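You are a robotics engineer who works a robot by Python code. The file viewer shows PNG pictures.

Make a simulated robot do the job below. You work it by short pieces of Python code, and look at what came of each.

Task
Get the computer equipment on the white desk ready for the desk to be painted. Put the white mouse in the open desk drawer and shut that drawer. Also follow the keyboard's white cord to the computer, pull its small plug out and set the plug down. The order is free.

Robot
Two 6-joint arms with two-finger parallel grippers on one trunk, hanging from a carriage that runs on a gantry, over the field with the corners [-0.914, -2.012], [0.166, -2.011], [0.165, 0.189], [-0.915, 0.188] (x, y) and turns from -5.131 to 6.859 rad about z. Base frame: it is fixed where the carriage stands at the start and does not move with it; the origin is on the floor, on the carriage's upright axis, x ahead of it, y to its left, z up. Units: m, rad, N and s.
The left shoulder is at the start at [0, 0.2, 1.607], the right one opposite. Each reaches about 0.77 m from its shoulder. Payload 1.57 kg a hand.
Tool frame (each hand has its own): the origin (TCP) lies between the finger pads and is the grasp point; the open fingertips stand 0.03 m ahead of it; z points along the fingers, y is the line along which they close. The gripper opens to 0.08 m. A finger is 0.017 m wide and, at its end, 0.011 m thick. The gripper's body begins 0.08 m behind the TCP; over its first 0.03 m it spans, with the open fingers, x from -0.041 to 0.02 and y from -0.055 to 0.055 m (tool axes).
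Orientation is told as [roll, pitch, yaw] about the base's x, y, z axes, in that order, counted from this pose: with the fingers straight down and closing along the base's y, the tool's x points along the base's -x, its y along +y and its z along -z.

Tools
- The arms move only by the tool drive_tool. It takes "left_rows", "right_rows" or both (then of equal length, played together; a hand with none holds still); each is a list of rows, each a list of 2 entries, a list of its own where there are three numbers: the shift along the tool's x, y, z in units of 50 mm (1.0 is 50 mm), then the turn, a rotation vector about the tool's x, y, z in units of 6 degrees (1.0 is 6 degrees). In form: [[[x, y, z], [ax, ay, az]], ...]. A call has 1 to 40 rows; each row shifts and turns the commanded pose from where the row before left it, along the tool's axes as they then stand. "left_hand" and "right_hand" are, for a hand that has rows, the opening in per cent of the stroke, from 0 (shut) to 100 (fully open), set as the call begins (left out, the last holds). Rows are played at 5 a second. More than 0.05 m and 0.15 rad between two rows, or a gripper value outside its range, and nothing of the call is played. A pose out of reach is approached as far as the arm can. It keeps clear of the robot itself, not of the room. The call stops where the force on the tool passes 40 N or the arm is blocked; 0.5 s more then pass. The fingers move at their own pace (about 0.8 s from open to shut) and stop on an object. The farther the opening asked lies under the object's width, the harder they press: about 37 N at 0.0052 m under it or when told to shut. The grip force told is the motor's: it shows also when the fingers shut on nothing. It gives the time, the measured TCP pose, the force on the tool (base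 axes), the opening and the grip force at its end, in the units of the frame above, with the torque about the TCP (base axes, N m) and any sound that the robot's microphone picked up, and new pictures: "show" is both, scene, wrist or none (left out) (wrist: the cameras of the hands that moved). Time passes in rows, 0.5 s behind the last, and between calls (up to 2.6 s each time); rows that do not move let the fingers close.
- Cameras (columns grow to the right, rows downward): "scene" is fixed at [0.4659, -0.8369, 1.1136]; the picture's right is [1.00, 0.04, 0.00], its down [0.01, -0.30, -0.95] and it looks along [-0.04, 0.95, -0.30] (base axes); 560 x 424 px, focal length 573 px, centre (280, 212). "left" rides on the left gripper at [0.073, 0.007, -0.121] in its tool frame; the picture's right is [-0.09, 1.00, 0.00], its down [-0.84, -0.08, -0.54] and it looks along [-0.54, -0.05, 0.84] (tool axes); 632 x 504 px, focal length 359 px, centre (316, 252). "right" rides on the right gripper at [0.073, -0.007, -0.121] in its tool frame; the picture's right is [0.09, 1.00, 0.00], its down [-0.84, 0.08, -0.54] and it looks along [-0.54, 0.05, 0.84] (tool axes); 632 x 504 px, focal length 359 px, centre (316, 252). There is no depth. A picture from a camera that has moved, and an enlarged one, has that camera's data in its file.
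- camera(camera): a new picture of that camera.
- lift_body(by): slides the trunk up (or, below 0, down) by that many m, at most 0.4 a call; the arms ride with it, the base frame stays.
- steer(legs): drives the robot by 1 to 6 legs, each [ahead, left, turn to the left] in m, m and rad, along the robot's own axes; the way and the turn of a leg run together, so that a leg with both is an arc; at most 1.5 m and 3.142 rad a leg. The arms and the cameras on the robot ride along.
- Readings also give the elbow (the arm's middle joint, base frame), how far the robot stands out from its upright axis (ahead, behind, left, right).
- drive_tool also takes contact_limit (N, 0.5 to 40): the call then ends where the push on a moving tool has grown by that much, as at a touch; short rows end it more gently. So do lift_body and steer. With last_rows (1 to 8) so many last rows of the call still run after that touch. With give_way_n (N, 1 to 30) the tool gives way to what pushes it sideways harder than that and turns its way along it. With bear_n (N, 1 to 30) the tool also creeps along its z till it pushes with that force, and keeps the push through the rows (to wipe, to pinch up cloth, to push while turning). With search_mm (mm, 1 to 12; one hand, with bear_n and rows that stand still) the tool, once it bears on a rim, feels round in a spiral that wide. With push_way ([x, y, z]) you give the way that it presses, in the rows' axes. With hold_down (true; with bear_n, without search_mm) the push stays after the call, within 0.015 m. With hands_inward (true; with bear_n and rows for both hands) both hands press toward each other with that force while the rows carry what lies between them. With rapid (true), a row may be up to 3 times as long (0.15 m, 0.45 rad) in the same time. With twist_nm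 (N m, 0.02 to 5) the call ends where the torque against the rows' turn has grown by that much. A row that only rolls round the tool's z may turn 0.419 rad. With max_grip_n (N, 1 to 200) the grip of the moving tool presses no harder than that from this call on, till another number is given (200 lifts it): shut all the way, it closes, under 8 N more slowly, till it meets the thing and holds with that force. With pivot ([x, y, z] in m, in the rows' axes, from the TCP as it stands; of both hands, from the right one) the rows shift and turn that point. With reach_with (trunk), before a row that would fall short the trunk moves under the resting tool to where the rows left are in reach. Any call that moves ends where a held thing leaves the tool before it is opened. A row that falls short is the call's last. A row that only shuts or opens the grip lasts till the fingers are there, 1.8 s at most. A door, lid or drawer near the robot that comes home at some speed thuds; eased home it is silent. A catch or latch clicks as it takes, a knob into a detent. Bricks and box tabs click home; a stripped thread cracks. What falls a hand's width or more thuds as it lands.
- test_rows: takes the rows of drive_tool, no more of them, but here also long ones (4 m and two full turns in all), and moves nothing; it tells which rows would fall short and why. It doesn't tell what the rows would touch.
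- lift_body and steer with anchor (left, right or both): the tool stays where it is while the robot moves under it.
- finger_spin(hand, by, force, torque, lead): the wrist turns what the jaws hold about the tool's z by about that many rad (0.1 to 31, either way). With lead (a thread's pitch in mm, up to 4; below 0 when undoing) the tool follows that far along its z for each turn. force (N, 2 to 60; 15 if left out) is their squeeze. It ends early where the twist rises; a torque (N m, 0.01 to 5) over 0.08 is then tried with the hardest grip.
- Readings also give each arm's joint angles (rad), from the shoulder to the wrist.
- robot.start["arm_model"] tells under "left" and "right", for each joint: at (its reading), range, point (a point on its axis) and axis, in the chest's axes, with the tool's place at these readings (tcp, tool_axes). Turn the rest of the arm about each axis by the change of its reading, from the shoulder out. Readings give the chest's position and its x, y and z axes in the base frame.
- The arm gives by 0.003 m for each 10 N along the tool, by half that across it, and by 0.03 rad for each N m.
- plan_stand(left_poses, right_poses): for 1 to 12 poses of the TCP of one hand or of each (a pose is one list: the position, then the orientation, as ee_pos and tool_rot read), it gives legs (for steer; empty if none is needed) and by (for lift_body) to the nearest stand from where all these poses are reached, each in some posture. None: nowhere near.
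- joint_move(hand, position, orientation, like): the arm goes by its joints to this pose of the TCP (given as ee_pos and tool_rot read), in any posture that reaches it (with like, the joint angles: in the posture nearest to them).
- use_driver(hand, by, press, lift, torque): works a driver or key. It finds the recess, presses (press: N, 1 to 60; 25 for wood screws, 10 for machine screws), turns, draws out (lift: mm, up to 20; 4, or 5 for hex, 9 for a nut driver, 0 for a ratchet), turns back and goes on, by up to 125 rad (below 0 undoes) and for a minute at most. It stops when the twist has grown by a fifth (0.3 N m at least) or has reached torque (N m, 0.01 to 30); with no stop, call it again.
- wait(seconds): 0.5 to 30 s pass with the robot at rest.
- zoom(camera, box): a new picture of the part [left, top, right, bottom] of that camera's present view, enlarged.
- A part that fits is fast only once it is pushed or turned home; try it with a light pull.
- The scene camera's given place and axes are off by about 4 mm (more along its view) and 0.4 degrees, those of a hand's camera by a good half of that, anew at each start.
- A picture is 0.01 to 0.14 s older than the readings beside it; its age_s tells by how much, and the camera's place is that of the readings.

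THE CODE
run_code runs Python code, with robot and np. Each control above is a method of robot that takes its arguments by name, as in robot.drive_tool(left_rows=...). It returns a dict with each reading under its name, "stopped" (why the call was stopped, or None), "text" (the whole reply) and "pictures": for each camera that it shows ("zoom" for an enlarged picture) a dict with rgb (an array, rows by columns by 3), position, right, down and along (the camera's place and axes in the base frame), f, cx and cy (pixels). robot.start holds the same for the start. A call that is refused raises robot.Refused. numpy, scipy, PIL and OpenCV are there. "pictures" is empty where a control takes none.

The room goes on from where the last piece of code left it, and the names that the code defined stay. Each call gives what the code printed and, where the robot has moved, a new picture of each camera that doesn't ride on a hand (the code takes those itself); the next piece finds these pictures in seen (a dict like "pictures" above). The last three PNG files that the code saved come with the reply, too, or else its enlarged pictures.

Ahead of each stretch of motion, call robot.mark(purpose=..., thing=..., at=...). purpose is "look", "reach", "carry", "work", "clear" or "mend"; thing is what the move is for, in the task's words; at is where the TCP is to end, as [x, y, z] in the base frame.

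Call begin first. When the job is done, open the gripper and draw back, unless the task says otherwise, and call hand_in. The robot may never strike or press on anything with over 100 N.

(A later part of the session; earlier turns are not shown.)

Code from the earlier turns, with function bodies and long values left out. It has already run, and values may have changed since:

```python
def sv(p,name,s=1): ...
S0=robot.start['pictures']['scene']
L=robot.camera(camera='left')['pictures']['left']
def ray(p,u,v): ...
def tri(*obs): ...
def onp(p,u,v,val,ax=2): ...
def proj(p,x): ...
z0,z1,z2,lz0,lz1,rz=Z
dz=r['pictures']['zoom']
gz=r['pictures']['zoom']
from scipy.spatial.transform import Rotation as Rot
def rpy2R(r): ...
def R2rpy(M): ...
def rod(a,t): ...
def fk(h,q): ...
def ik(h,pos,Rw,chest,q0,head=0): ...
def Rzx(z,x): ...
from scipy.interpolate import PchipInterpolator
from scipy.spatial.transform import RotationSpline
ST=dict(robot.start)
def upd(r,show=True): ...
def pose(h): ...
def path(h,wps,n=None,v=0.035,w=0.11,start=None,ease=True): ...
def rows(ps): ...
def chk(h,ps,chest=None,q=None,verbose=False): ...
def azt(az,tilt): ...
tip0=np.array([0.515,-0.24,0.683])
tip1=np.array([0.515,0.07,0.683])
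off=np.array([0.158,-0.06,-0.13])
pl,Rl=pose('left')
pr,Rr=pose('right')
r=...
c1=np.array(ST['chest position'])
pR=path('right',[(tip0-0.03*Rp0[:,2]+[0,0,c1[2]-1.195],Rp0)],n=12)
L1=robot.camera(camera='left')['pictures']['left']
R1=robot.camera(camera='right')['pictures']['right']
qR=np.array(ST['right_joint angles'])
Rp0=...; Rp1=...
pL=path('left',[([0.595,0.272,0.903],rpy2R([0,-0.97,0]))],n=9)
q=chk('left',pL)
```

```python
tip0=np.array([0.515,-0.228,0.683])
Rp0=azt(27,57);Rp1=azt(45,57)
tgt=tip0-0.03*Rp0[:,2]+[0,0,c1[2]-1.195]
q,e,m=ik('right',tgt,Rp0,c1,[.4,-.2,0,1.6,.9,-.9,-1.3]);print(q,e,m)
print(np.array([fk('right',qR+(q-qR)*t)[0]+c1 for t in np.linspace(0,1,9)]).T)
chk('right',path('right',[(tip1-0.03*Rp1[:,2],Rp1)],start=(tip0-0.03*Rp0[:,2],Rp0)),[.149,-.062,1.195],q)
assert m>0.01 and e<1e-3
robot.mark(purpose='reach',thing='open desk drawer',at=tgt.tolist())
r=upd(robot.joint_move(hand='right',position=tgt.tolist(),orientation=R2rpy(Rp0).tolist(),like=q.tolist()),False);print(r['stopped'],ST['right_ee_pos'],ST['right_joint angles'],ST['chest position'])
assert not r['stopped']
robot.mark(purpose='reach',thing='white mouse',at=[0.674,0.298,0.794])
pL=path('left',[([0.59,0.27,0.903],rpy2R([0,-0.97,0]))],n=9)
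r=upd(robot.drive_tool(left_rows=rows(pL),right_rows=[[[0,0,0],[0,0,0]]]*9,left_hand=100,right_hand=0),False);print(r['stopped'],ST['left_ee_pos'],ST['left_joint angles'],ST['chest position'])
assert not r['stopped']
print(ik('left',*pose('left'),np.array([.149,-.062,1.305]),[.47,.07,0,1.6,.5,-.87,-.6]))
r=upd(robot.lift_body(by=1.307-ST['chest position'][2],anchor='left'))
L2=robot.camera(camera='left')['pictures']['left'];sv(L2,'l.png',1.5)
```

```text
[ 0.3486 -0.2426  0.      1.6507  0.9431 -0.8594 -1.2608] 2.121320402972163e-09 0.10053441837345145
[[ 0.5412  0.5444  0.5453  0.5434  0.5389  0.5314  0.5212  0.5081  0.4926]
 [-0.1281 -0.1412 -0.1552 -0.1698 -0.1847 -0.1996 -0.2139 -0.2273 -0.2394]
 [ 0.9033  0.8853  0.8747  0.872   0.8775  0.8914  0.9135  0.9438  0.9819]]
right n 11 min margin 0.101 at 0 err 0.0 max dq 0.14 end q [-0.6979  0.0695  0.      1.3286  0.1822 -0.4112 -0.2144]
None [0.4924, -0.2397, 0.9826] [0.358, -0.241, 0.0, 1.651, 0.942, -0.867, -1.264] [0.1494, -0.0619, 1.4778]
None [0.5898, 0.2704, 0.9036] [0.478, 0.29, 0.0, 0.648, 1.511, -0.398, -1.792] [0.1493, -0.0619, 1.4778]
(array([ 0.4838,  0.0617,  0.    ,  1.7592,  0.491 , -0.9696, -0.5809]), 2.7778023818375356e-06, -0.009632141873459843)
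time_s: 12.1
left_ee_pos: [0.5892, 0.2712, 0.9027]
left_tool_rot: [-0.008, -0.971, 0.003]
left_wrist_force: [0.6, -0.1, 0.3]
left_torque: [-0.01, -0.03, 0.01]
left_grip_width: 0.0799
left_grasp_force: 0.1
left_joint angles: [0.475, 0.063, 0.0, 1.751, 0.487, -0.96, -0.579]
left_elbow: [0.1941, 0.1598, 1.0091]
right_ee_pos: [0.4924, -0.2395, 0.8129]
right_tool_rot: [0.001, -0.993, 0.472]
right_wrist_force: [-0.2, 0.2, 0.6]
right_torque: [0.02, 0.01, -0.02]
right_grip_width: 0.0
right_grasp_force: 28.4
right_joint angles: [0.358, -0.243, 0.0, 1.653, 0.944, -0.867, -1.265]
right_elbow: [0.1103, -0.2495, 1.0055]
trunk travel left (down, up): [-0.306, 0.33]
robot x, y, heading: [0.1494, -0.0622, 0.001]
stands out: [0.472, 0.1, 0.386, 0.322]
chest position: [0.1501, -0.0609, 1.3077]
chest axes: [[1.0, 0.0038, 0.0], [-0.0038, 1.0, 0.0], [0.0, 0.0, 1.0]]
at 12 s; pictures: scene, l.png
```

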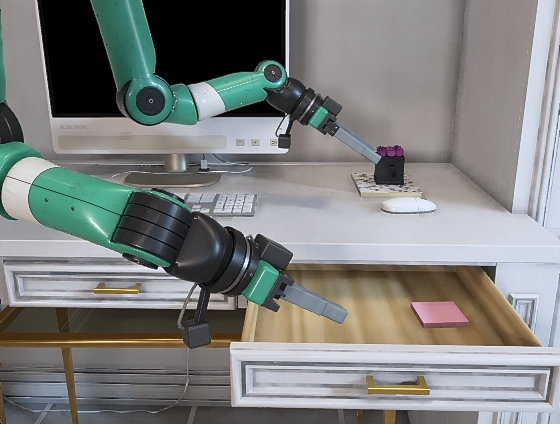

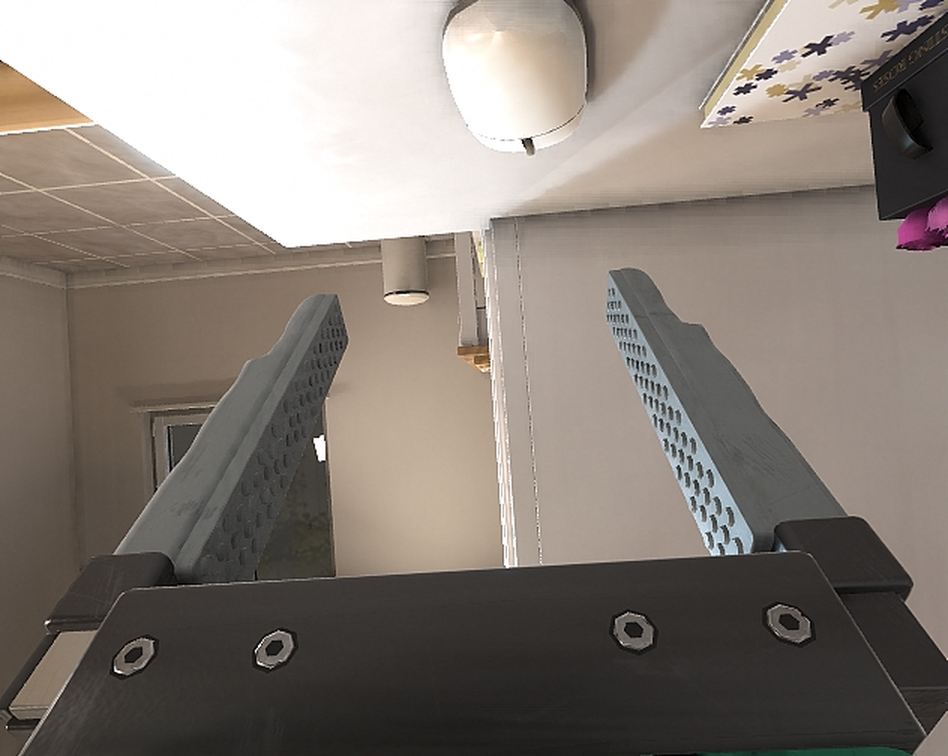

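```python
r=robot.zoom(camera='left',box=[270,0,420,120]); lm=r['pictures']['zoom'];sv(lm,'z0.png',1.5)
print('wheel',tri((L2,530/1.5,148/1.5),(z2,622/1.5,443/1.5),(lz0,511/1.5,572/1.5)))
print('desk corner',tri((L2,287/1.5,247/1.5),(L,436/1.5,437/1.5),(L1,466/1.5,487/1.5)))
print('wall corner',tri((L2,491/1.5,219/1.5),(L,552/1.5,424/1.5),(L1,615/1.5,471/1.5),(S0,1024/2,427/2)))
print('book FR',tri((L2,701/1.5,127/1.5),(L1,771/1.5,420/1.5),(z2,615/1.5,406/1.5)))
print('book FR bot',tri((L2,699/1.5,107/1.5),(z2,613/1.5,438/1.5)))
print('book FL bot',tri((L1,833/1.5,330/1.5),(z2,177/1.5,438/1.5)))
for zz in (0.758,0.762,0.766):
    print(zz,'edge',onp(L2,0,62/1.5,zz),onp(L2,287/1.5,247/1.5,zz),onp(L1,313/1.5,0,zz),onp(R1,947/1.5,150/1.5,zz),onp(rz,840/1.5,0,zz),onp(S0,300,243,zz))
print('mouse sides',onp(L2,443/1.5,45/1.5,.775),onp(L2,587/1.5,60/1.5,.775))
```

```text
wheel (array([0.7185, 0.3008, 0.7895]), [0.0015, 0.0023, 0.0021])
desk corner (array([0.9228, 0.0922, 0.7665]), [0.0005, 0.0018, 0.0019])
wall corner (array([0.8928, 0.2776, 0.7673]), [0.0004, 0.0038, 0.0037, 0.0047])
book FR (array([0.736 , 0.3919, 0.778 ]), [0.0019, 0.0034, 0.0049])
book FR bot (array([0.7358, 0.3908, 0.766 ]), [0.0031, 0.0031])
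book FL bot (array([0.5999, 0.3862, 0.7663]), [0.0035, 0.0035])
0.758 edge [0.6619 0.0769 0.758 ] [0.951  0.0817 0.758 ] [0.3585 0.0874 0.758 ] [0.4932 0.0886 0.758 ] [0.32   0.0935 0.758 ] [0.466  0.1065 0.758 ]
0.762 edge [0.6565 0.0821 0.762 ] [0.938  0.0868 0.762 ] [0.3566 0.0885 0.762 ] [0.4929 0.0853 0.762 ] [0.32   0.0918 0.762 ] [0.466  0.0959 0.762 ]
0.766 edge [0.651  0.0873 0.766 ] [0.925  0.0919 0.766 ] [0.3547 0.0895 0.766 ] [0.4925 0.082  0.766 ] [0.32   0.0901 0.766 ] [0.466  0.0853 0.766 ]
mouse sides [0.6559 0.2637 0.775 ] [0.6753 0.3225 0.775 ]
at 12 s; pictures: z0.png
```

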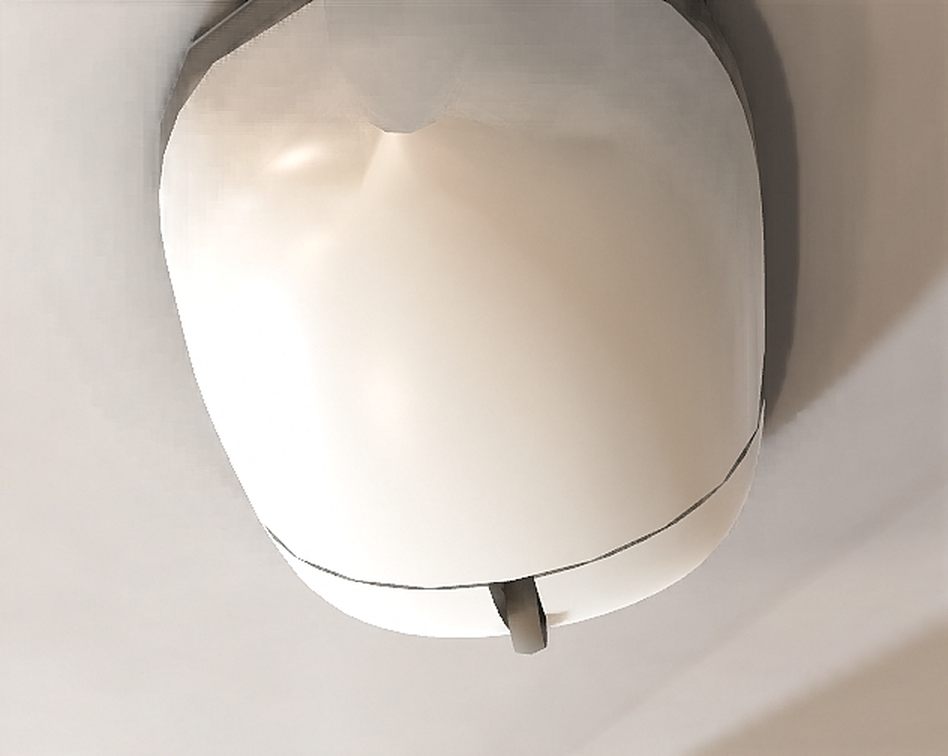

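```python
n_=tri((lm,400/1.5,130/1.5),(lz0,479/1.5,387/1.5),(z2,328/1.5,474/1.5));print(n_)
a_=onp(lm,400/1.5,130/1.5,n_[0][0],0);b_=onp(lm,527/1.5,630/1.5,0.7185,0);print(a_,b_,np.degrees(np.arctan2(*(b_-a_)[[1,0]])))
for u,v in [(160,190),(175,290),(205,400),(262,520),(750,130),(764,260),(764,400),(740,505)]: print(onp(lm,u/1.5,v/1.5,0.780))
```

```text
(array([0.6334, 0.2864, 0.785 ]), [0.0022, 0.003, 0.0041])
[0.6334 0.2851 0.7872] [0.7185 0.2995 0.7914] 9.604197181612557
[0.6484 0.2641 0.78  ]
[0.6633 0.2639 0.78  ]
[0.6827 0.265  0.78  ]
[0.7087 0.2692 0.78  ]
[0.6489 0.3166 0.78  ]
[0.6683 0.3208 0.78  ]
[0.6936 0.3247 0.78  ]
[0.7162 0.3254 0.78  ]
at 12 s; pictures: none, as the robot has not moved
```

```python
Rg=rpy2R([0,-0.7,0.145]);pg=np.array([0.669,0.2917,0.7968])
robot.mark(purpose='reach',thing='white mouse',at=pg.tolist())
pL=path('left',[([0.654,0.2895,0.835],rpy2R([0,-0.76,0.14])),(pg,Rg)],n=8)
chk('left',pL);print(robot.test_rows(left_rows=rows(pL))['text'])
r=upd(robot.drive_tool(left_rows=rows(pL),left_hand=100,show='wrist'));L3=r['pictures']['left'];sv(L3,'l0.png',1.5)
ZR=[[0,0,0],[0,0,0]]
if not r['stopped'] and np.linalg.norm(r['left_wrist_force'])<3 and np.linalg.norm(pose('left')[0]-pg)<0.004:
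    r=upd(robot.drive_tool(left_rows=[ZR],left_hand=0,max_grip_n=20,show='wrist'));L4=r['pictures']['left'];sv(L4,'l1.png',1.5)
```

```text
left n 8 min margin 0.002 at 0 err 0.0 max dq 0.18 end q [ 0.337   0.5199  0.      0.7919  0.2107 -0.6318 -0.3193]
every row is in reach
time_s: 14.3
left_ee_pos: [0.6702, 0.2917, 0.799]
left_tool_rot: [0.001, -0.707, 0.144]
left_wrist_force: [-4.7, 0.1, 6.7]
left_torque: [-0.23, 0.01, -0.15]
left_grip_width: 0.0798
left_grasp_force: 0.0
left_joint angles: [0.333, 0.525, 0.0, 0.785, 0.215, -0.625, -0.323]
left_elbow: [0.3215, 0.1985, 1.0614]
right_ee_pos: [0.4932, -0.2387, 0.812]
right_tool_rot: [0.003, -0.993, 0.472]
right_wrist_force: [0.1, 0.1, 0.4]
right_torque: [0.02, 0.03, 0.0]
right_grip_width: 0.0
right_grasp_force: 27.8
right_joint angles: [0.358, -0.241, 0.0, 1.646, 0.948, -0.864, -1.271]
right_elbow: [0.1117, -0.2464, 1.0057]
left joints allow a turn about the tool's z of: [2.618, -3.316]
trunk travel left (down, up): [-0.306, 0.33]
robot x, y, heading: [0.1493, -0.0622, 0.001]
stands out: [0.554, 0.1, 0.406, 0.322]
chest position: [0.1499, -0.0607, 1.3079]
chest axes: [[1.0, 0.0039, -0.0001], [-0.0039, 1.0, 0.0003], [0.0001, -0.0003, 1.0]]
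at 14 s; pictures: scene, l0.png
```

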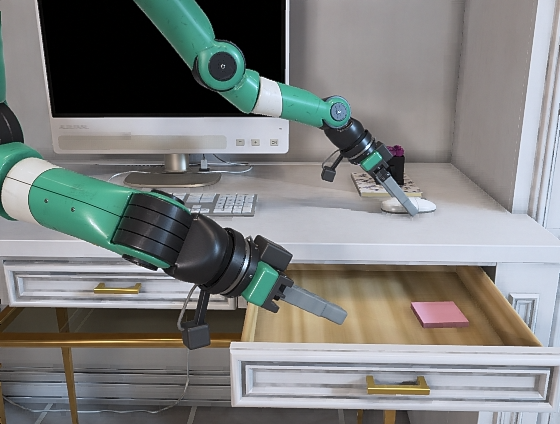

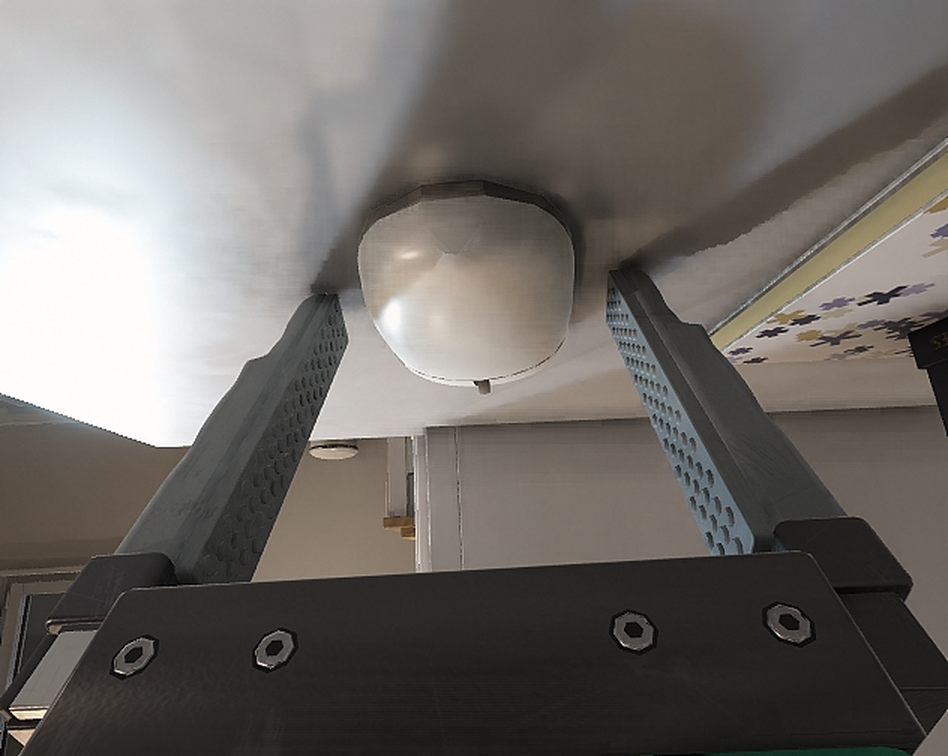

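```python
print('tip from scene',onp(gz,480/2,818/2,-0.0652-0.047,1))
p,Rc=pose('left')
robot.mark(purpose='reach',thing='white mouse',at=(p+[0,0,0.002]).tolist())
r=upd(robot.drive_tool(left_rows=rows([(p,Rc),(p+[0,0,0.003],Rc)])+[ZR]*4,left_hand=0,max_grip_n=20,show='wrist'));L4=r['pictures']['left'];sv(L4,'l1.png',1.5)
r=robot.zoom(camera='scene',box=[360,160,460,235]); sv(r['pictures']['zoom'],'z0.png',1.5)
```

```text
tip from scene [ 0.3917 -0.1122  0.9987]
time_s: 15.8
left_ee_pos: [0.6696, 0.2917, 0.8013]
left_tool_rot: [0.001, -0.699, 0.145]
left_wrist_force: [0.3, -0.4, 1.5]
left_mean force: [0.05, -0.35, -0.03]
left_torque: [0.03, 0.01, 0.01]
left_grip_width: 0.0589
left_grasp_force: 18.3
left_joint angles: [0.333, 0.529, 0.0, 0.794, 0.202, -0.641, -0.311]
left_elbow: [0.3185, 0.2, 1.0601]
right_ee_pos: [0.4923, -0.2395, 0.8109]
right_tool_rot: [0.001, -0.993, 0.472]
right_wrist_force: [0.3, 0.4, 0.3]
right_mean force: [0.2, -0.09, 0.2]
right_torque: [0.0, 0.01, 0.01]
right_grip_width: 0.0
right_grasp_force: 28.0
right_joint angles: [0.358, -0.241, 0.0, 1.648, 0.948, -0.866, -1.269]
right_elbow: [0.1117, -0.2464, 1.0057]
left joints allow a turn about the tool's z of: [2.618, -3.316]
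trunk travel left (down, up): [-0.306, 0.33]
robot x, y, heading: [0.1494, -0.0622, 0.001]
stands out: [0.553, 0.1, 0.396, 0.322]
chest position: [0.1501, -0.061, 1.3078]
chest axes: [[1.0, 0.0037, 0.0], [-0.0037, 1.0, -0.0001], [0.0, 0.0001, 1.0]]
at 16 s; pictures: scene, l1.png, z0.png
```

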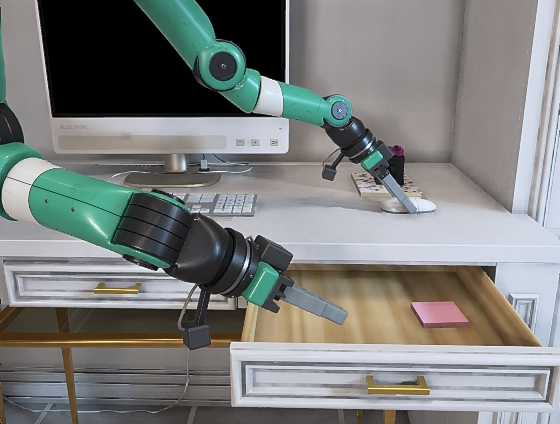

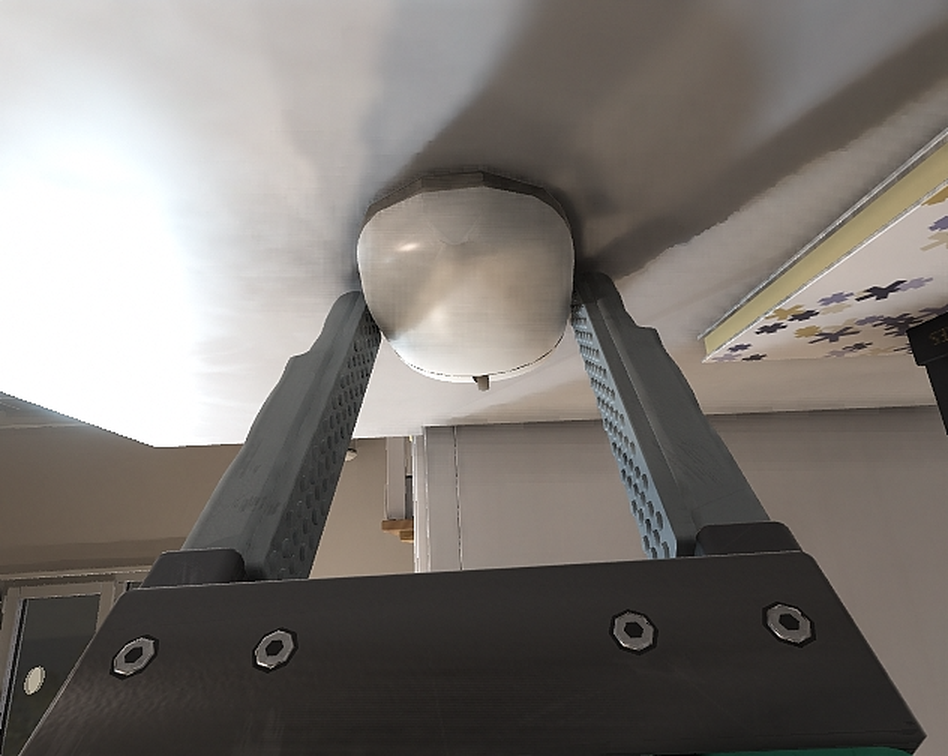

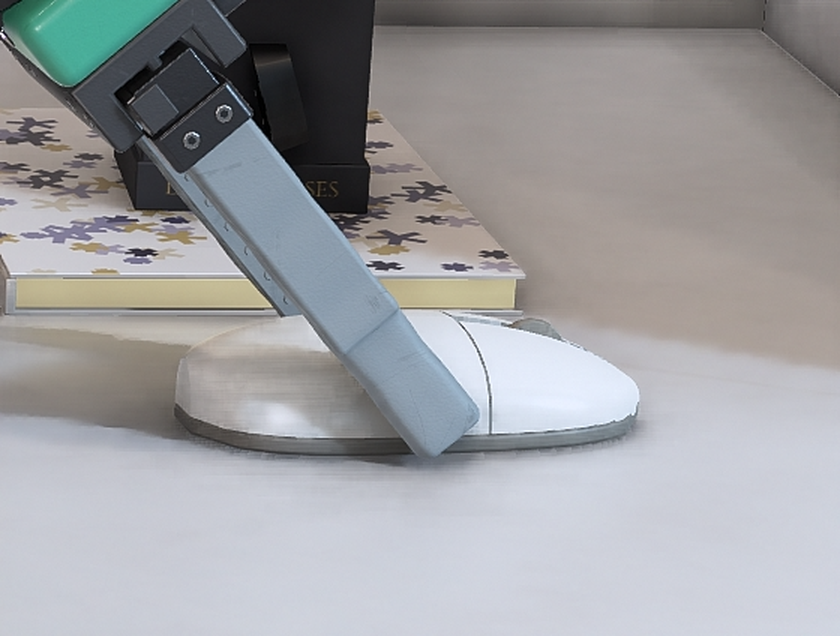

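```python
Rd=rpy2R([0,-0.7,-0.2])
robot.mark(purpose='carry',thing='white mouse',at=[0.592,-0.06,0.686])
pL=path('left',[([0.669,0.28,0.824],rpy2R([0,-0.7,0.135])),([0.65,0.11,0.827],rpy2R([0,-0.7,-0.03])),([0.592,-0.06,0.815],Rd)])
chk('left',pL);t=robot.test_rows(left_rows=rows(pL))['text'];print(t)
assert 'every row' in t
r=upd(robot.drive_tool(left_rows=rows(pL),show='wrist'));L5=r['pictures']['left'];sv(L5,'l1.png',1.5)
R2=robot.camera(camera='right')['pictures']['right'];sv(R2,'r.png',1.5)
```

```text
left n 13 min margin 0.057 at 10 err 0.0 max dq 0.12 end q [-0.516   0.2597  0.      1.2977 -0.2579 -0.8988  0.4071]
every row is in reach
time_s: 19.1
left_ee_pos: [0.5906, -0.0593, 0.8135]
left_tool_rot: [0.007, -0.701, -0.2]
left_wrist_force: [-0.3, -0.6, -1.3]
left_torque: [-0.03, 0.01, 0.0]
left_grip_width: 0.0583
left_grasp_force: 18.0
left_joint angles: [-0.522, 0.262, 0.0, 1.293, -0.271, -0.899, 0.419]
left_elbow: [0.2432, 0.0822, 1.0222]
right_ee_pos: [0.4922, -0.2394, 0.8108]
right_tool_rot: [0.001, -0.993, 0.472]
right_wrist_force: [-0.7, 0.2, 0.6]
right_torque: [0.0, 0.03, -0.01]
right_grip_width: 0.0
right_grasp_force: 28.8
right_joint angles: [0.358, -0.241, 0.0, 1.648, 0.948, -0.866, -1.269]
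right_elbow: [0.1117, -0.2464, 1.0057]
left joints allow a turn about the tool's z of: [3.316, -2.618]
trunk travel left (down, up): [-0.306, 0.33]
robot x, y, heading: [0.1494, -0.0622, 0.001]
stands out: [0.474, 0.1, 0.286, 0.322]
chest position: [0.1501, -0.0609, 1.3078]
chest axes: [[1.0, 0.0038, -0.0001], [-0.0038, 1.0, 0.0], [0.0001, 0.0, 1.0]]
at 19 s; pictures: scene, l1.png, r.png
```

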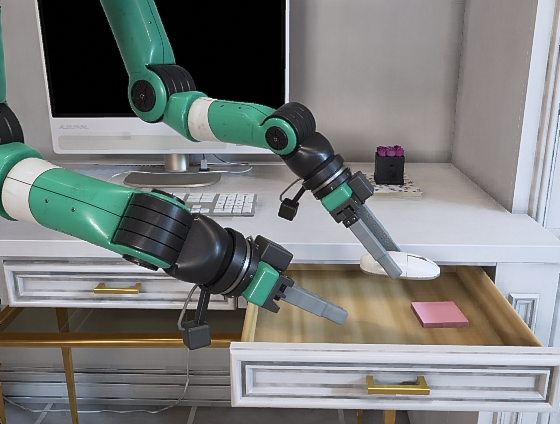

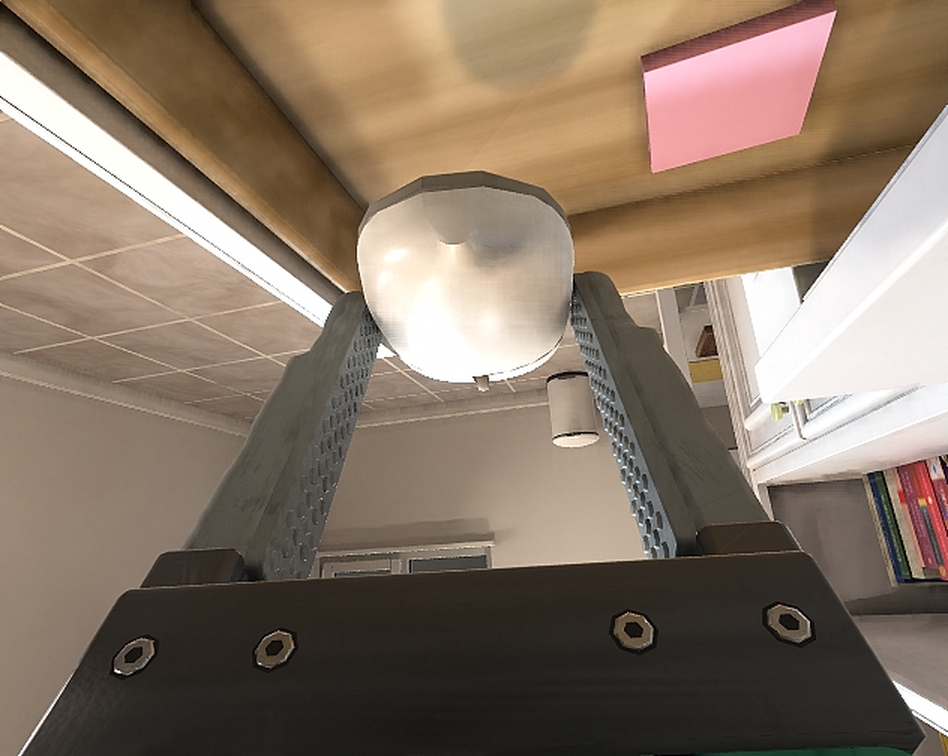

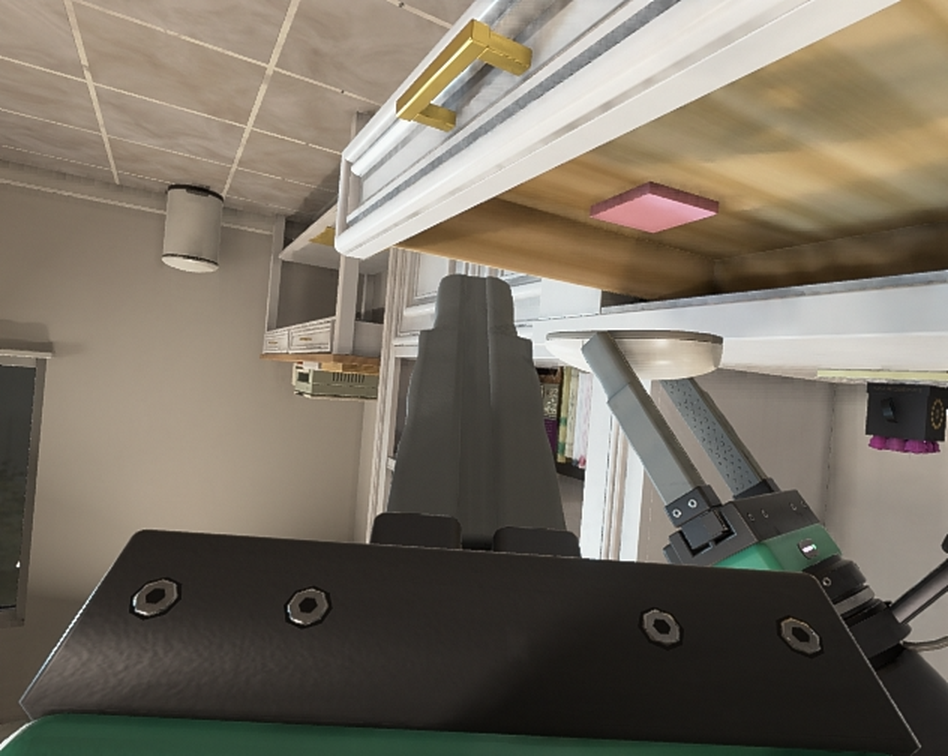

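```python
fl=tri((L5,641/1.5,56/1.5),(rz,506/1.5,519/1.5),(R2,591/1.5,208/1.5));print('pad bottom corner',fl)
print('handle',tri((R2,490/1.5,27/1.5),(R1,335/1.5,173/1.5)),'root',tri((R2,531/1.5,62/1.5),(dz,483/2,689/2)))
assert 0.645<fl[0][2]<0.662
r=upd(robot.lift_body(by=-0.110),False);print(r['stopped'],ST['left_ee_pos'],ST['left_wrist_force'],ST['right_wrist_force'])
assert not r['stopped']
p,Rc=pose('left')
r=upd(robot.drive_tool(left_rows=rows(path('left',[(p-[0,0,0.028],Rc)],n=10,ease=False)),contact_limit=2.5,show='wrist'));sv(r['pictures']['left'],'l1.png',1.5)
```

```text
pad bottom corner (array([0.6863, 0.0007, 0.652 ]), [0.0143, 0.0175, 0.0316])
handle (array([ 0.5492, -0.2103,  0.6796]), [0.0011, 0.0011]) root (array([ 0.554 , -0.1879,  0.6846]), [0.0015, 0.0015])
None [0.5902, -0.0596, 0.7037] [0.4, 0.1, -1.4] [0.7, 0.5, -0.4]
time_s: 23.6
left_ee_pos: [0.5894, -0.0594, 0.6824]
left_tool_rot: [0.007, -0.703, -0.199]
left_wrist_force: [-0.4, -0.4, 0.3]
left_torque: [-0.01, -0.04, 0.03]
left_grip_width: 0.0583
left_grasp_force: 17.9
left_joint angles: [-0.524, 0.276, 0.0, 1.182, -0.297, -0.805, 0.457]
left_elbow: [0.2472, 0.0811, 0.9137]
right_ee_pos: [0.492, -0.2387, 0.7004]
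right_tool_rot: [0.001, -0.993, 0.472]
right_wrist_force: [-0.1, -0.4, 0.1]
right_torque: [0.01, 0.0, 0.03]
right_grip_width: 0.0
right_grasp_force: 27.8
right_joint angles: [0.36, -0.243, 0.0, 1.653, 0.944, -0.869, -1.265]
right_elbow: [0.1114, -0.2476, 0.8925]
left joints allow a turn about the tool's z of: [3.316, -2.443]
trunk travel left (down, up): [-0.196, 0.44]
robot x, y, heading: [0.1494, -0.0622, 0.001]
stands out: [0.474, 0.1, 0.286, 0.322]
chest position: [0.1488, -0.062, 1.1968]
chest axes: [[1.0, 0.0037, 0.0], [-0.0037, 1.0, 0.0], [0.0, 0.0, 1.0]]
stopped in row 10 (left hand): the force on the tool changed by as much as was asked; the commanded pose now lies on the row's line, as far along as the tool got
at 24 s; pictures: scene, l1.png
```

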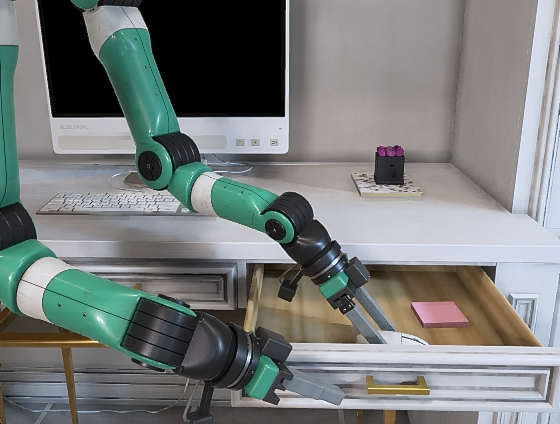

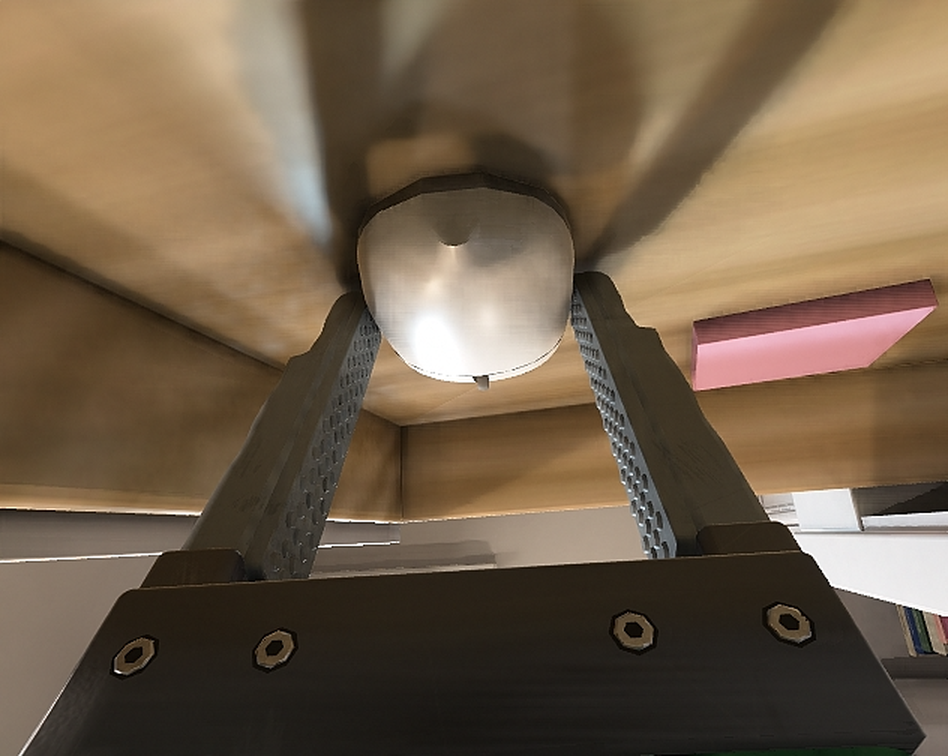

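```python
ch=np.array(ST['chest position']);qL=np.array(ST['left_joint angles'])
p,Rc=pose('left')
pOut=path('left',[(p+[-0.012,0.003,0.05],rpy2R([0,-0.85,-0.2])),([0.57,0.0,0.835],rpy2R([0,-1.32,-0.08]))])
q1=chk('left',pOut,verbose=True)
a=np.radians(13);Rplug=Rzx([0,np.cos(a),-np.sin(a)],[0,0,1])
pre=np.array([0.222,0.43,0.84])
q2,e,m=ik('left',pre,Rplug,ch,[.72,-.6,0,2.05,-1.44,-.75,-1.54]);print(q2,e,m)
def toolpts(p,Rm,w=0.08):
    g={'tips':[[x,y,0.03] for x in(-.0085,.0085) for y in(-w/2-.011,w/2+.011)],'body':[[x,y,z] for x in(-.041,.02) for y in(-.055,.055) for z in(-.08,-.13)],'cam':[[.073+x,.007+y,-.121+z] for x in(-.01,.035) for y in(-.02,.02) for z in(-.03,.012)]}
    return {k:p+np.array(v)@Rm.T for k,v in g.items()}
for t in np.linspace(0,1,11):
    q=q1+(q2-q1)*t;pp,Rm,pts=fk('left',q);tp=toolpts(pp+ch,Rm)
    print(round(t,1),pp+ch,Rm[:,2],Rm[:,0],{k:round(v[:,2].min(),3) for k,v in tp.items()},'elb',pts[3]+ch,'wr',pts[5]+ch)
```

```text
[ 0.5894 -0.0594  0.6824] [-0.519   0.2701  0.      1.1876 -0.2951 -0.8041  0.4551] 0.0 0.156
[ 0.5861 -0.0592  0.6945] [-0.5272  0.2312  0.      1.2759 -0.3054 -0.823   0.4575] 0.0 0.137
[ 0.5797 -0.0577  0.7193] [-0.5416  0.1598  0.      1.4332 -0.3297 -0.8436  0.4635] 0.0 0.116
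[ 0.5759 -0.0541  0.747 ] [-0.5559  0.0934  0.      1.5679 -0.3847 -0.8284  0.4956] 0.0 0.132
[ 0.5734 -0.0466  0.7726] [-0.5674  0.0368  0.      1.6678 -0.4689 -0.795   0.5568] 0.0 0.165
[ 0.5716 -0.0351  0.796 ] [-0.572  -0.0151  0.      1.7424 -0.5763 -0.748   0.6409] 0.0 0.212
[ 0.5705 -0.0201  0.8166] [-0.5641 -0.0632  0.      1.7924 -0.7018 -0.6851  0.7456] 0.0 0.275
[ 0.57   -0.0068  0.8297] [-0.546  -0.0969  0.      1.8137 -0.8071 -0.625   0.8384] 0.0 0.335
[0.57  0.    0.835] [-0.533  -0.1119  0.      1.8188 -0.8602 -0.5923  0.8871] 0.0 0.368
left n 8 min margin 0.116 at 2 err 0.0 max dq 0.16 end q [-0.533  -0.1119  0.      1.8188 -0.8602 -0.5923  0.8871]
[ 0.7856 -0.5577  0.      2.1367 -1.2478 -0.8131 -1.8028] 2.777802381800449e-06 0.14678532163765823
0.0 [ 0.5701 -0.0004  0.835 ] [ 0.9655 -0.0784 -0.2482] [-0.2474  0.0201 -0.9687] {'tips': np.float64(0.819), 'body': np.float64(0.835), 'cam': np.float64(0.757)} elb [0.1482 0.1379 0.8921] wr [0.3528 0.0172 0.8908]
0.1 [0.5711 0.0687 0.8306] [ 0.9634  0.0814 -0.2555] [-0.2682  0.2882 -0.9193] {'tips': np.float64(0.8), 'body': np.float64(0.816), 'cam': np.float64(0.755)} elb [0.1357 0.1432 0.8924] wr [0.3544 0.0504 0.8881]
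0.2 [0.5613 0.1356 0.8274] [ 0.9354  0.2389 -0.2608] [-0.3499  0.5187 -0.7801] {'tips': np.float64(0.784), 'body': np.float64(0.801), 'cam': np.float64(0.764)} elb [0.122  0.145  0.8934] wr [0.3509 0.0818 0.886 ]
0.3 [0.5415 0.1984 0.8252] [ 0.8823  0.3898 -0.2638] [-0.4689  0.679  -0.5648] {'tips': np.float64(0.773), 'body': np.float64(0.792), 'cam': np.float64(0.783)} elb [0.1079 0.1433 0.8949] wr [0.343  0.1107 0.8845]
0.4 [0.5125 0.2558 0.8241] [ 0.8055  0.5301 -0.2648] [-0.591   0.7509 -0.2946] {'tips': np.float64(0.767), 'body': np.float64(0.789), 'cam': np.float64(0.809)} elb [0.0941 0.1379 0.8971] wr [0.3313 0.1366 0.8836]
0.5 [0.4756 0.3065 0.8241] [ 0.7071  0.6562 -0.2635] [-0.6793  0.7338  0.0042] {'tips': np.float64(0.767), 'body': np.float64(0.792), 'cam': np.float64(0.841)} elb [0.0813 0.1291 0.8998] wr [0.3165 0.1589 0.8833]
0.6 [0.432  0.3493 0.8251] [ 0.5898  0.7645 -0.26  ] [-0.7021  0.6446  0.3027] {'tips': np.float64(0.768), 'body': np.float64(0.783), 'cam': np.float64(0.861)} elb [0.0703 0.1169 0.9031] wr [0.2993 0.1773 0.8836]
0.7 [0.3832 0.3835 0.8273] [ 0.4567  0.8525 -0.2544] [-0.6397  0.5134  0.572 ] {'tips': np.float64(0.775), 'body': np.float64(0.781), 'cam': np.float64(0.881)} elb [0.0617 0.1018 0.907 ] wr [0.2804 0.1917 0.8845]
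0.8 [0.3309 0.4085 0.8305] [ 0.3114  0.9177 -0.2467] [-0.4894  0.3774  0.7862] {'tips': np.float64(0.788), 'body': np.float64(0.787), 'cam': np.float64(0.9)} elb [0.056  0.0843 0.9115] wr [0.2608 0.202  0.886 ]
0.9 [0.2766 0.424  0.8347] [ 0.1578  0.9587 -0.2369] [-0.2661  0.2723  0.9247] {'tips': np.float64(0.805), 'body': np.float64(0.799), 'cam': np.float64(0.915)} elb [0.0539 0.0649 0.9166] wr [0.2411 0.2083 0.888 ]
1.0 [0.222 0.43  0.84 ] [-0.      0.9744 -0.225 ] [-0.      0.225   0.9744] {'tips': np.float64(0.825), 'body': np.float64(0.818), 'cam': np.float64(0.926)} elb [0.0555 0.0443 0.9222] wr [0.222  0.2108 0.8906]
at 24 s; pictures: none, as the robot has not moved
```

```python
pOut=path('left',[(p+[-0.012,0.002,0.05],rpy2R([0,-0.85,-0.2])),([0.578,-0.01,0.895],rpy2R([0,-1.5,-0.12]))])
q1=chk('left',pOut)
a=np.radians(10);Rplug=Rzx([0,np.cos(a),-np.sin(a)],[0,0,1]);pre=np.array([0.222,0.42,0.838])
q2,e,m=ik('left',pre,Rplug,ch,[.72,-.6,0,2.05,-1.44,-.75,-1.54]);print(q2,e,m)
def transit(q1,start):
    w=[]
    for t in np.linspace(0,1,9)[1:-1]:
        pp,Rm,pts=fk('left',q1+(q2-q1)*t);wr=pts[5]+ch;b=np.sin(np.pi*t**1.5)
        ax=np.cross(Rm[:,2],[0,0,1]);ax/=np.linalg.norm(ax);Q=rod(ax,0.11*b)
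        w.append((wr+Q@(pp+ch-wr)+[0,0,0.008*b],Q@Rm))
    return path('left',w+[(pre,Rplug)],start=start,w=0.135)
pT=transit(q1,pOut[-1]);chk('left',pT,q=q1)
for pp,Rm in pOut[3:]+pT[::3]: print(pp,{k:round(float(v[:,2].min()),3) for k,v in toolpts(pp,Rm).items()})
t=robot.test_rows(left_rows=rows(pOut)+rows(pT))['text'];print(t)
assert 'every row' in t
robot.mark(purpose='clear',thing='white mouse',at=pOut[-1][0].tolist())
r=upd(robot.drive_tool(left_rows=[ZR]+rows(pOut),left_hand=100))
```

```text
left n 10 min margin 0.118 at 2 err 0.0 max dq 0.15 end q [-0.5298 -0.1017  0.      1.8931 -0.9741 -0.5     0.9427]
[ 0.6937 -0.5781  0.      2.0875 -1.3948 -0.8775 -1.6364] 2.7778023818468953e-06 0.08246258127460782
left n 28 min margin 0.081 at 28 err 0.0 max dq 0.12 end q [ 0.6913 -0.5776  0.      2.0873 -1.3946 -0.8788 -1.6365]
[ 0.5774 -0.0563  0.7457] {'tips': 0.72, 'body': 0.78, 'cam': 0.73}
[ 0.5774 -0.0528  0.7731] {'tips': 0.749, 'body': 0.8, 'cam': 0.743}
[ 0.5774 -0.0475  0.7996] {'tips': 0.778, 'body': 0.819, 'cam': 0.755}
[ 0.5775 -0.0406  0.8251] {'tips': 0.806, 'body': 0.836, 'cam': 0.766}
[ 0.5776 -0.0323  0.8493] {'tips': 0.833, 'body': 0.852, 'cam': 0.776}
[ 0.5777 -0.0224  0.872 ] {'tips': 0.858, 'body': 0.867, 'cam': 0.785}
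[ 0.5779 -0.0141  0.8879] {'tips': 0.876, 'body': 0.876, 'cam': 0.792}
[ 0.578 -0.01   0.895] {'tips': 0.884, 'body': 0.881, 'cam': 0.795}
[ 0.578 -0.01   0.895] {'tips': 0.884, 'body': 0.881, 'cam': 0.795}
[0.5781 0.0456 0.8866] {'tips': 0.863, 'body': 0.861, 'cam': 0.789}
[0.5712 0.1231 0.8795] {'tips': 0.841, 'body': 0.839, 'cam': 0.794}
[0.5481 0.196  0.8764] {'tips': 0.827, 'body': 0.827, 'cam': 0.815}
[0.5131 0.2614 0.8752] {'tips': 0.821, 'body': 0.824, 'cam': 0.846}
[0.4678 0.3174 0.8743] {'tips': 0.82, 'body': 0.821, 'cam': 0.877}
[0.4141 0.3623 0.8714] {'tips': 0.82, 'body': 0.81, 'cam': 0.897}
[0.354  0.395  0.8645] {'tips': 0.821, 'body': 0.805, 'cam': 0.912}
[0.2899 0.4144 0.8531] {'tips': 0.823, 'body': 0.805, 'cam': 0.92}
[0.2298 0.4199 0.8399] {'tips': 0.824, 'body': 0.811, 'cam': 0.92}
every row is in reach
time_s: 26.6
left_ee_pos: [0.5794, -0.0113, 0.898]
left_tool_rot: [-0.07, -1.497, -0.055]
left_wrist_force: [-0.1, -0.3, 0.3]
left_torque: [-0.01, -0.03, 0.02]
left_grip_width: 0.0794
left_grasp_force: 0.1
left_joint angles: [-0.532, -0.098, 0.0, 1.902, -0.942, -0.506, 0.915]
left_elbow: [0.152, 0.1376, 0.8929]
right_ee_pos: [0.492, -0.2387, 0.7004]
right_tool_rot: [0.001, -0.993, 0.472]
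right_wrist_force: [1.1, -0.3, 0.6]
right_torque: [0.0, 0.01, 0.01]
right_grip_width: 0.0
right_grasp_force: 28.0
right_joint angles: [0.36, -0.243, 0.0, 1.653, 0.944, -0.867, -1.265]
right_elbow: [0.1114, -0.2476, 0.8925]
left joints allow a turn about the tool's z of: [3.84, -2.094]
trunk travel left (down, up): [-0.196, 0.44]
robot x, y, heading: [0.1494, -0.0622, 0.001]
stands out: [0.466, 0.1, 0.286, 0.322]
chest position: [0.1488, -0.062, 1.1969]
chest axes: [[1.0, 0.0038, 0.0], [-0.0038, 1.0, 0.0], [0.0, 0.0, 1.0]]
at 27 s; pictures: scene
```

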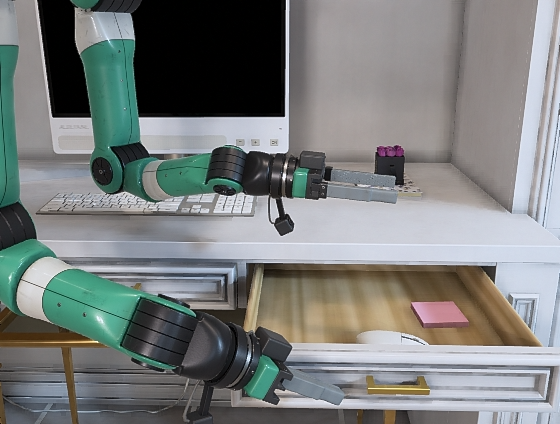

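```python
pT=transit(np.array(ST['left_joint angles']),pose('left'))
n=len(pT)-1
pT=[(pp+[0,0,0.006*np.sin(np.pi*i/n)],Rm) for i,(pp,Rm) in enumerate(pT)]
chk('left',pT);t=robot.test_rows(left_rows=rows(pT))['text'];print(t)
assert 'every row' in t
robot.mark(purpose='reach',thing="keyboard cord's small plug",at=pre.tolist())
r=upd(robot.drive_tool(left_rows=rows(pT),left_hand=45,show='wrist'));L6=r['pictures']['left'];sv(L6,'l1.png',1.5)
r=robot.zoom(camera='left',box=[200,60,440,250]); lp=r['pictures']['zoom'];sv(lp,'z0.png',1.5)
R3=robot.camera(camera='right')['pictures']['right'];sv(R3,'r.png',1.5)
```

```text
left n 28 min margin 0.081 at 28 err 0.0 max dq 0.11 end q [ 0.6913 -0.5775  0.      2.0869 -1.3949 -0.8788 -1.636 ]
every row is in reach
time_s: 32.8
left_ee_pos: [0.2212, 0.4211, 0.8369]
left_tool_rot: [0.013, 1.395, -1.556]
left_wrist_force: [0.1, 0.9, 0.6]
left_torque: [-0.03, 0.01, 0.02]
left_grip_width: 0.0355
left_grasp_force: 0.1
left_joint angles: [0.681, -0.578, 0.0, 2.086, -1.398, -0.887, -1.628]
left_elbow: [0.0428, 0.0509, 0.9269]
right_ee_pos: [0.492, -0.2387, 0.7004]
right_tool_rot: [0.001, -0.993, 0.472]
right_wrist_force: [0.1, -0.4, -0.4]
right_torque: [0.0, -0.01, 0.0]
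right_grip_width: 0.0
right_grasp_force: 27.5
right_joint angles: [0.36, -0.243, 0.0, 1.653, 0.944, -0.867, -1.265]
right_elbow: [0.1114, -0.2476, 0.8925]
left joints allow a turn about the tool's z of: [1.396, -4.538]
trunk travel left (down, up): [-0.196, 0.44]
robot x, y, heading: [0.1494, -0.0622, 0.001]
stands out: [0.374, 0.176, 0.512, 0.322]
chest position: [0.1489, -0.062, 1.1969]
chest axes: [[1.0, 0.0037, 0.0], [-0.0037, 1.0, 0.0], [0.0, 0.0, 1.0]]
at 33 s; pictures: scene, l1.png, z0.png, r.png
```

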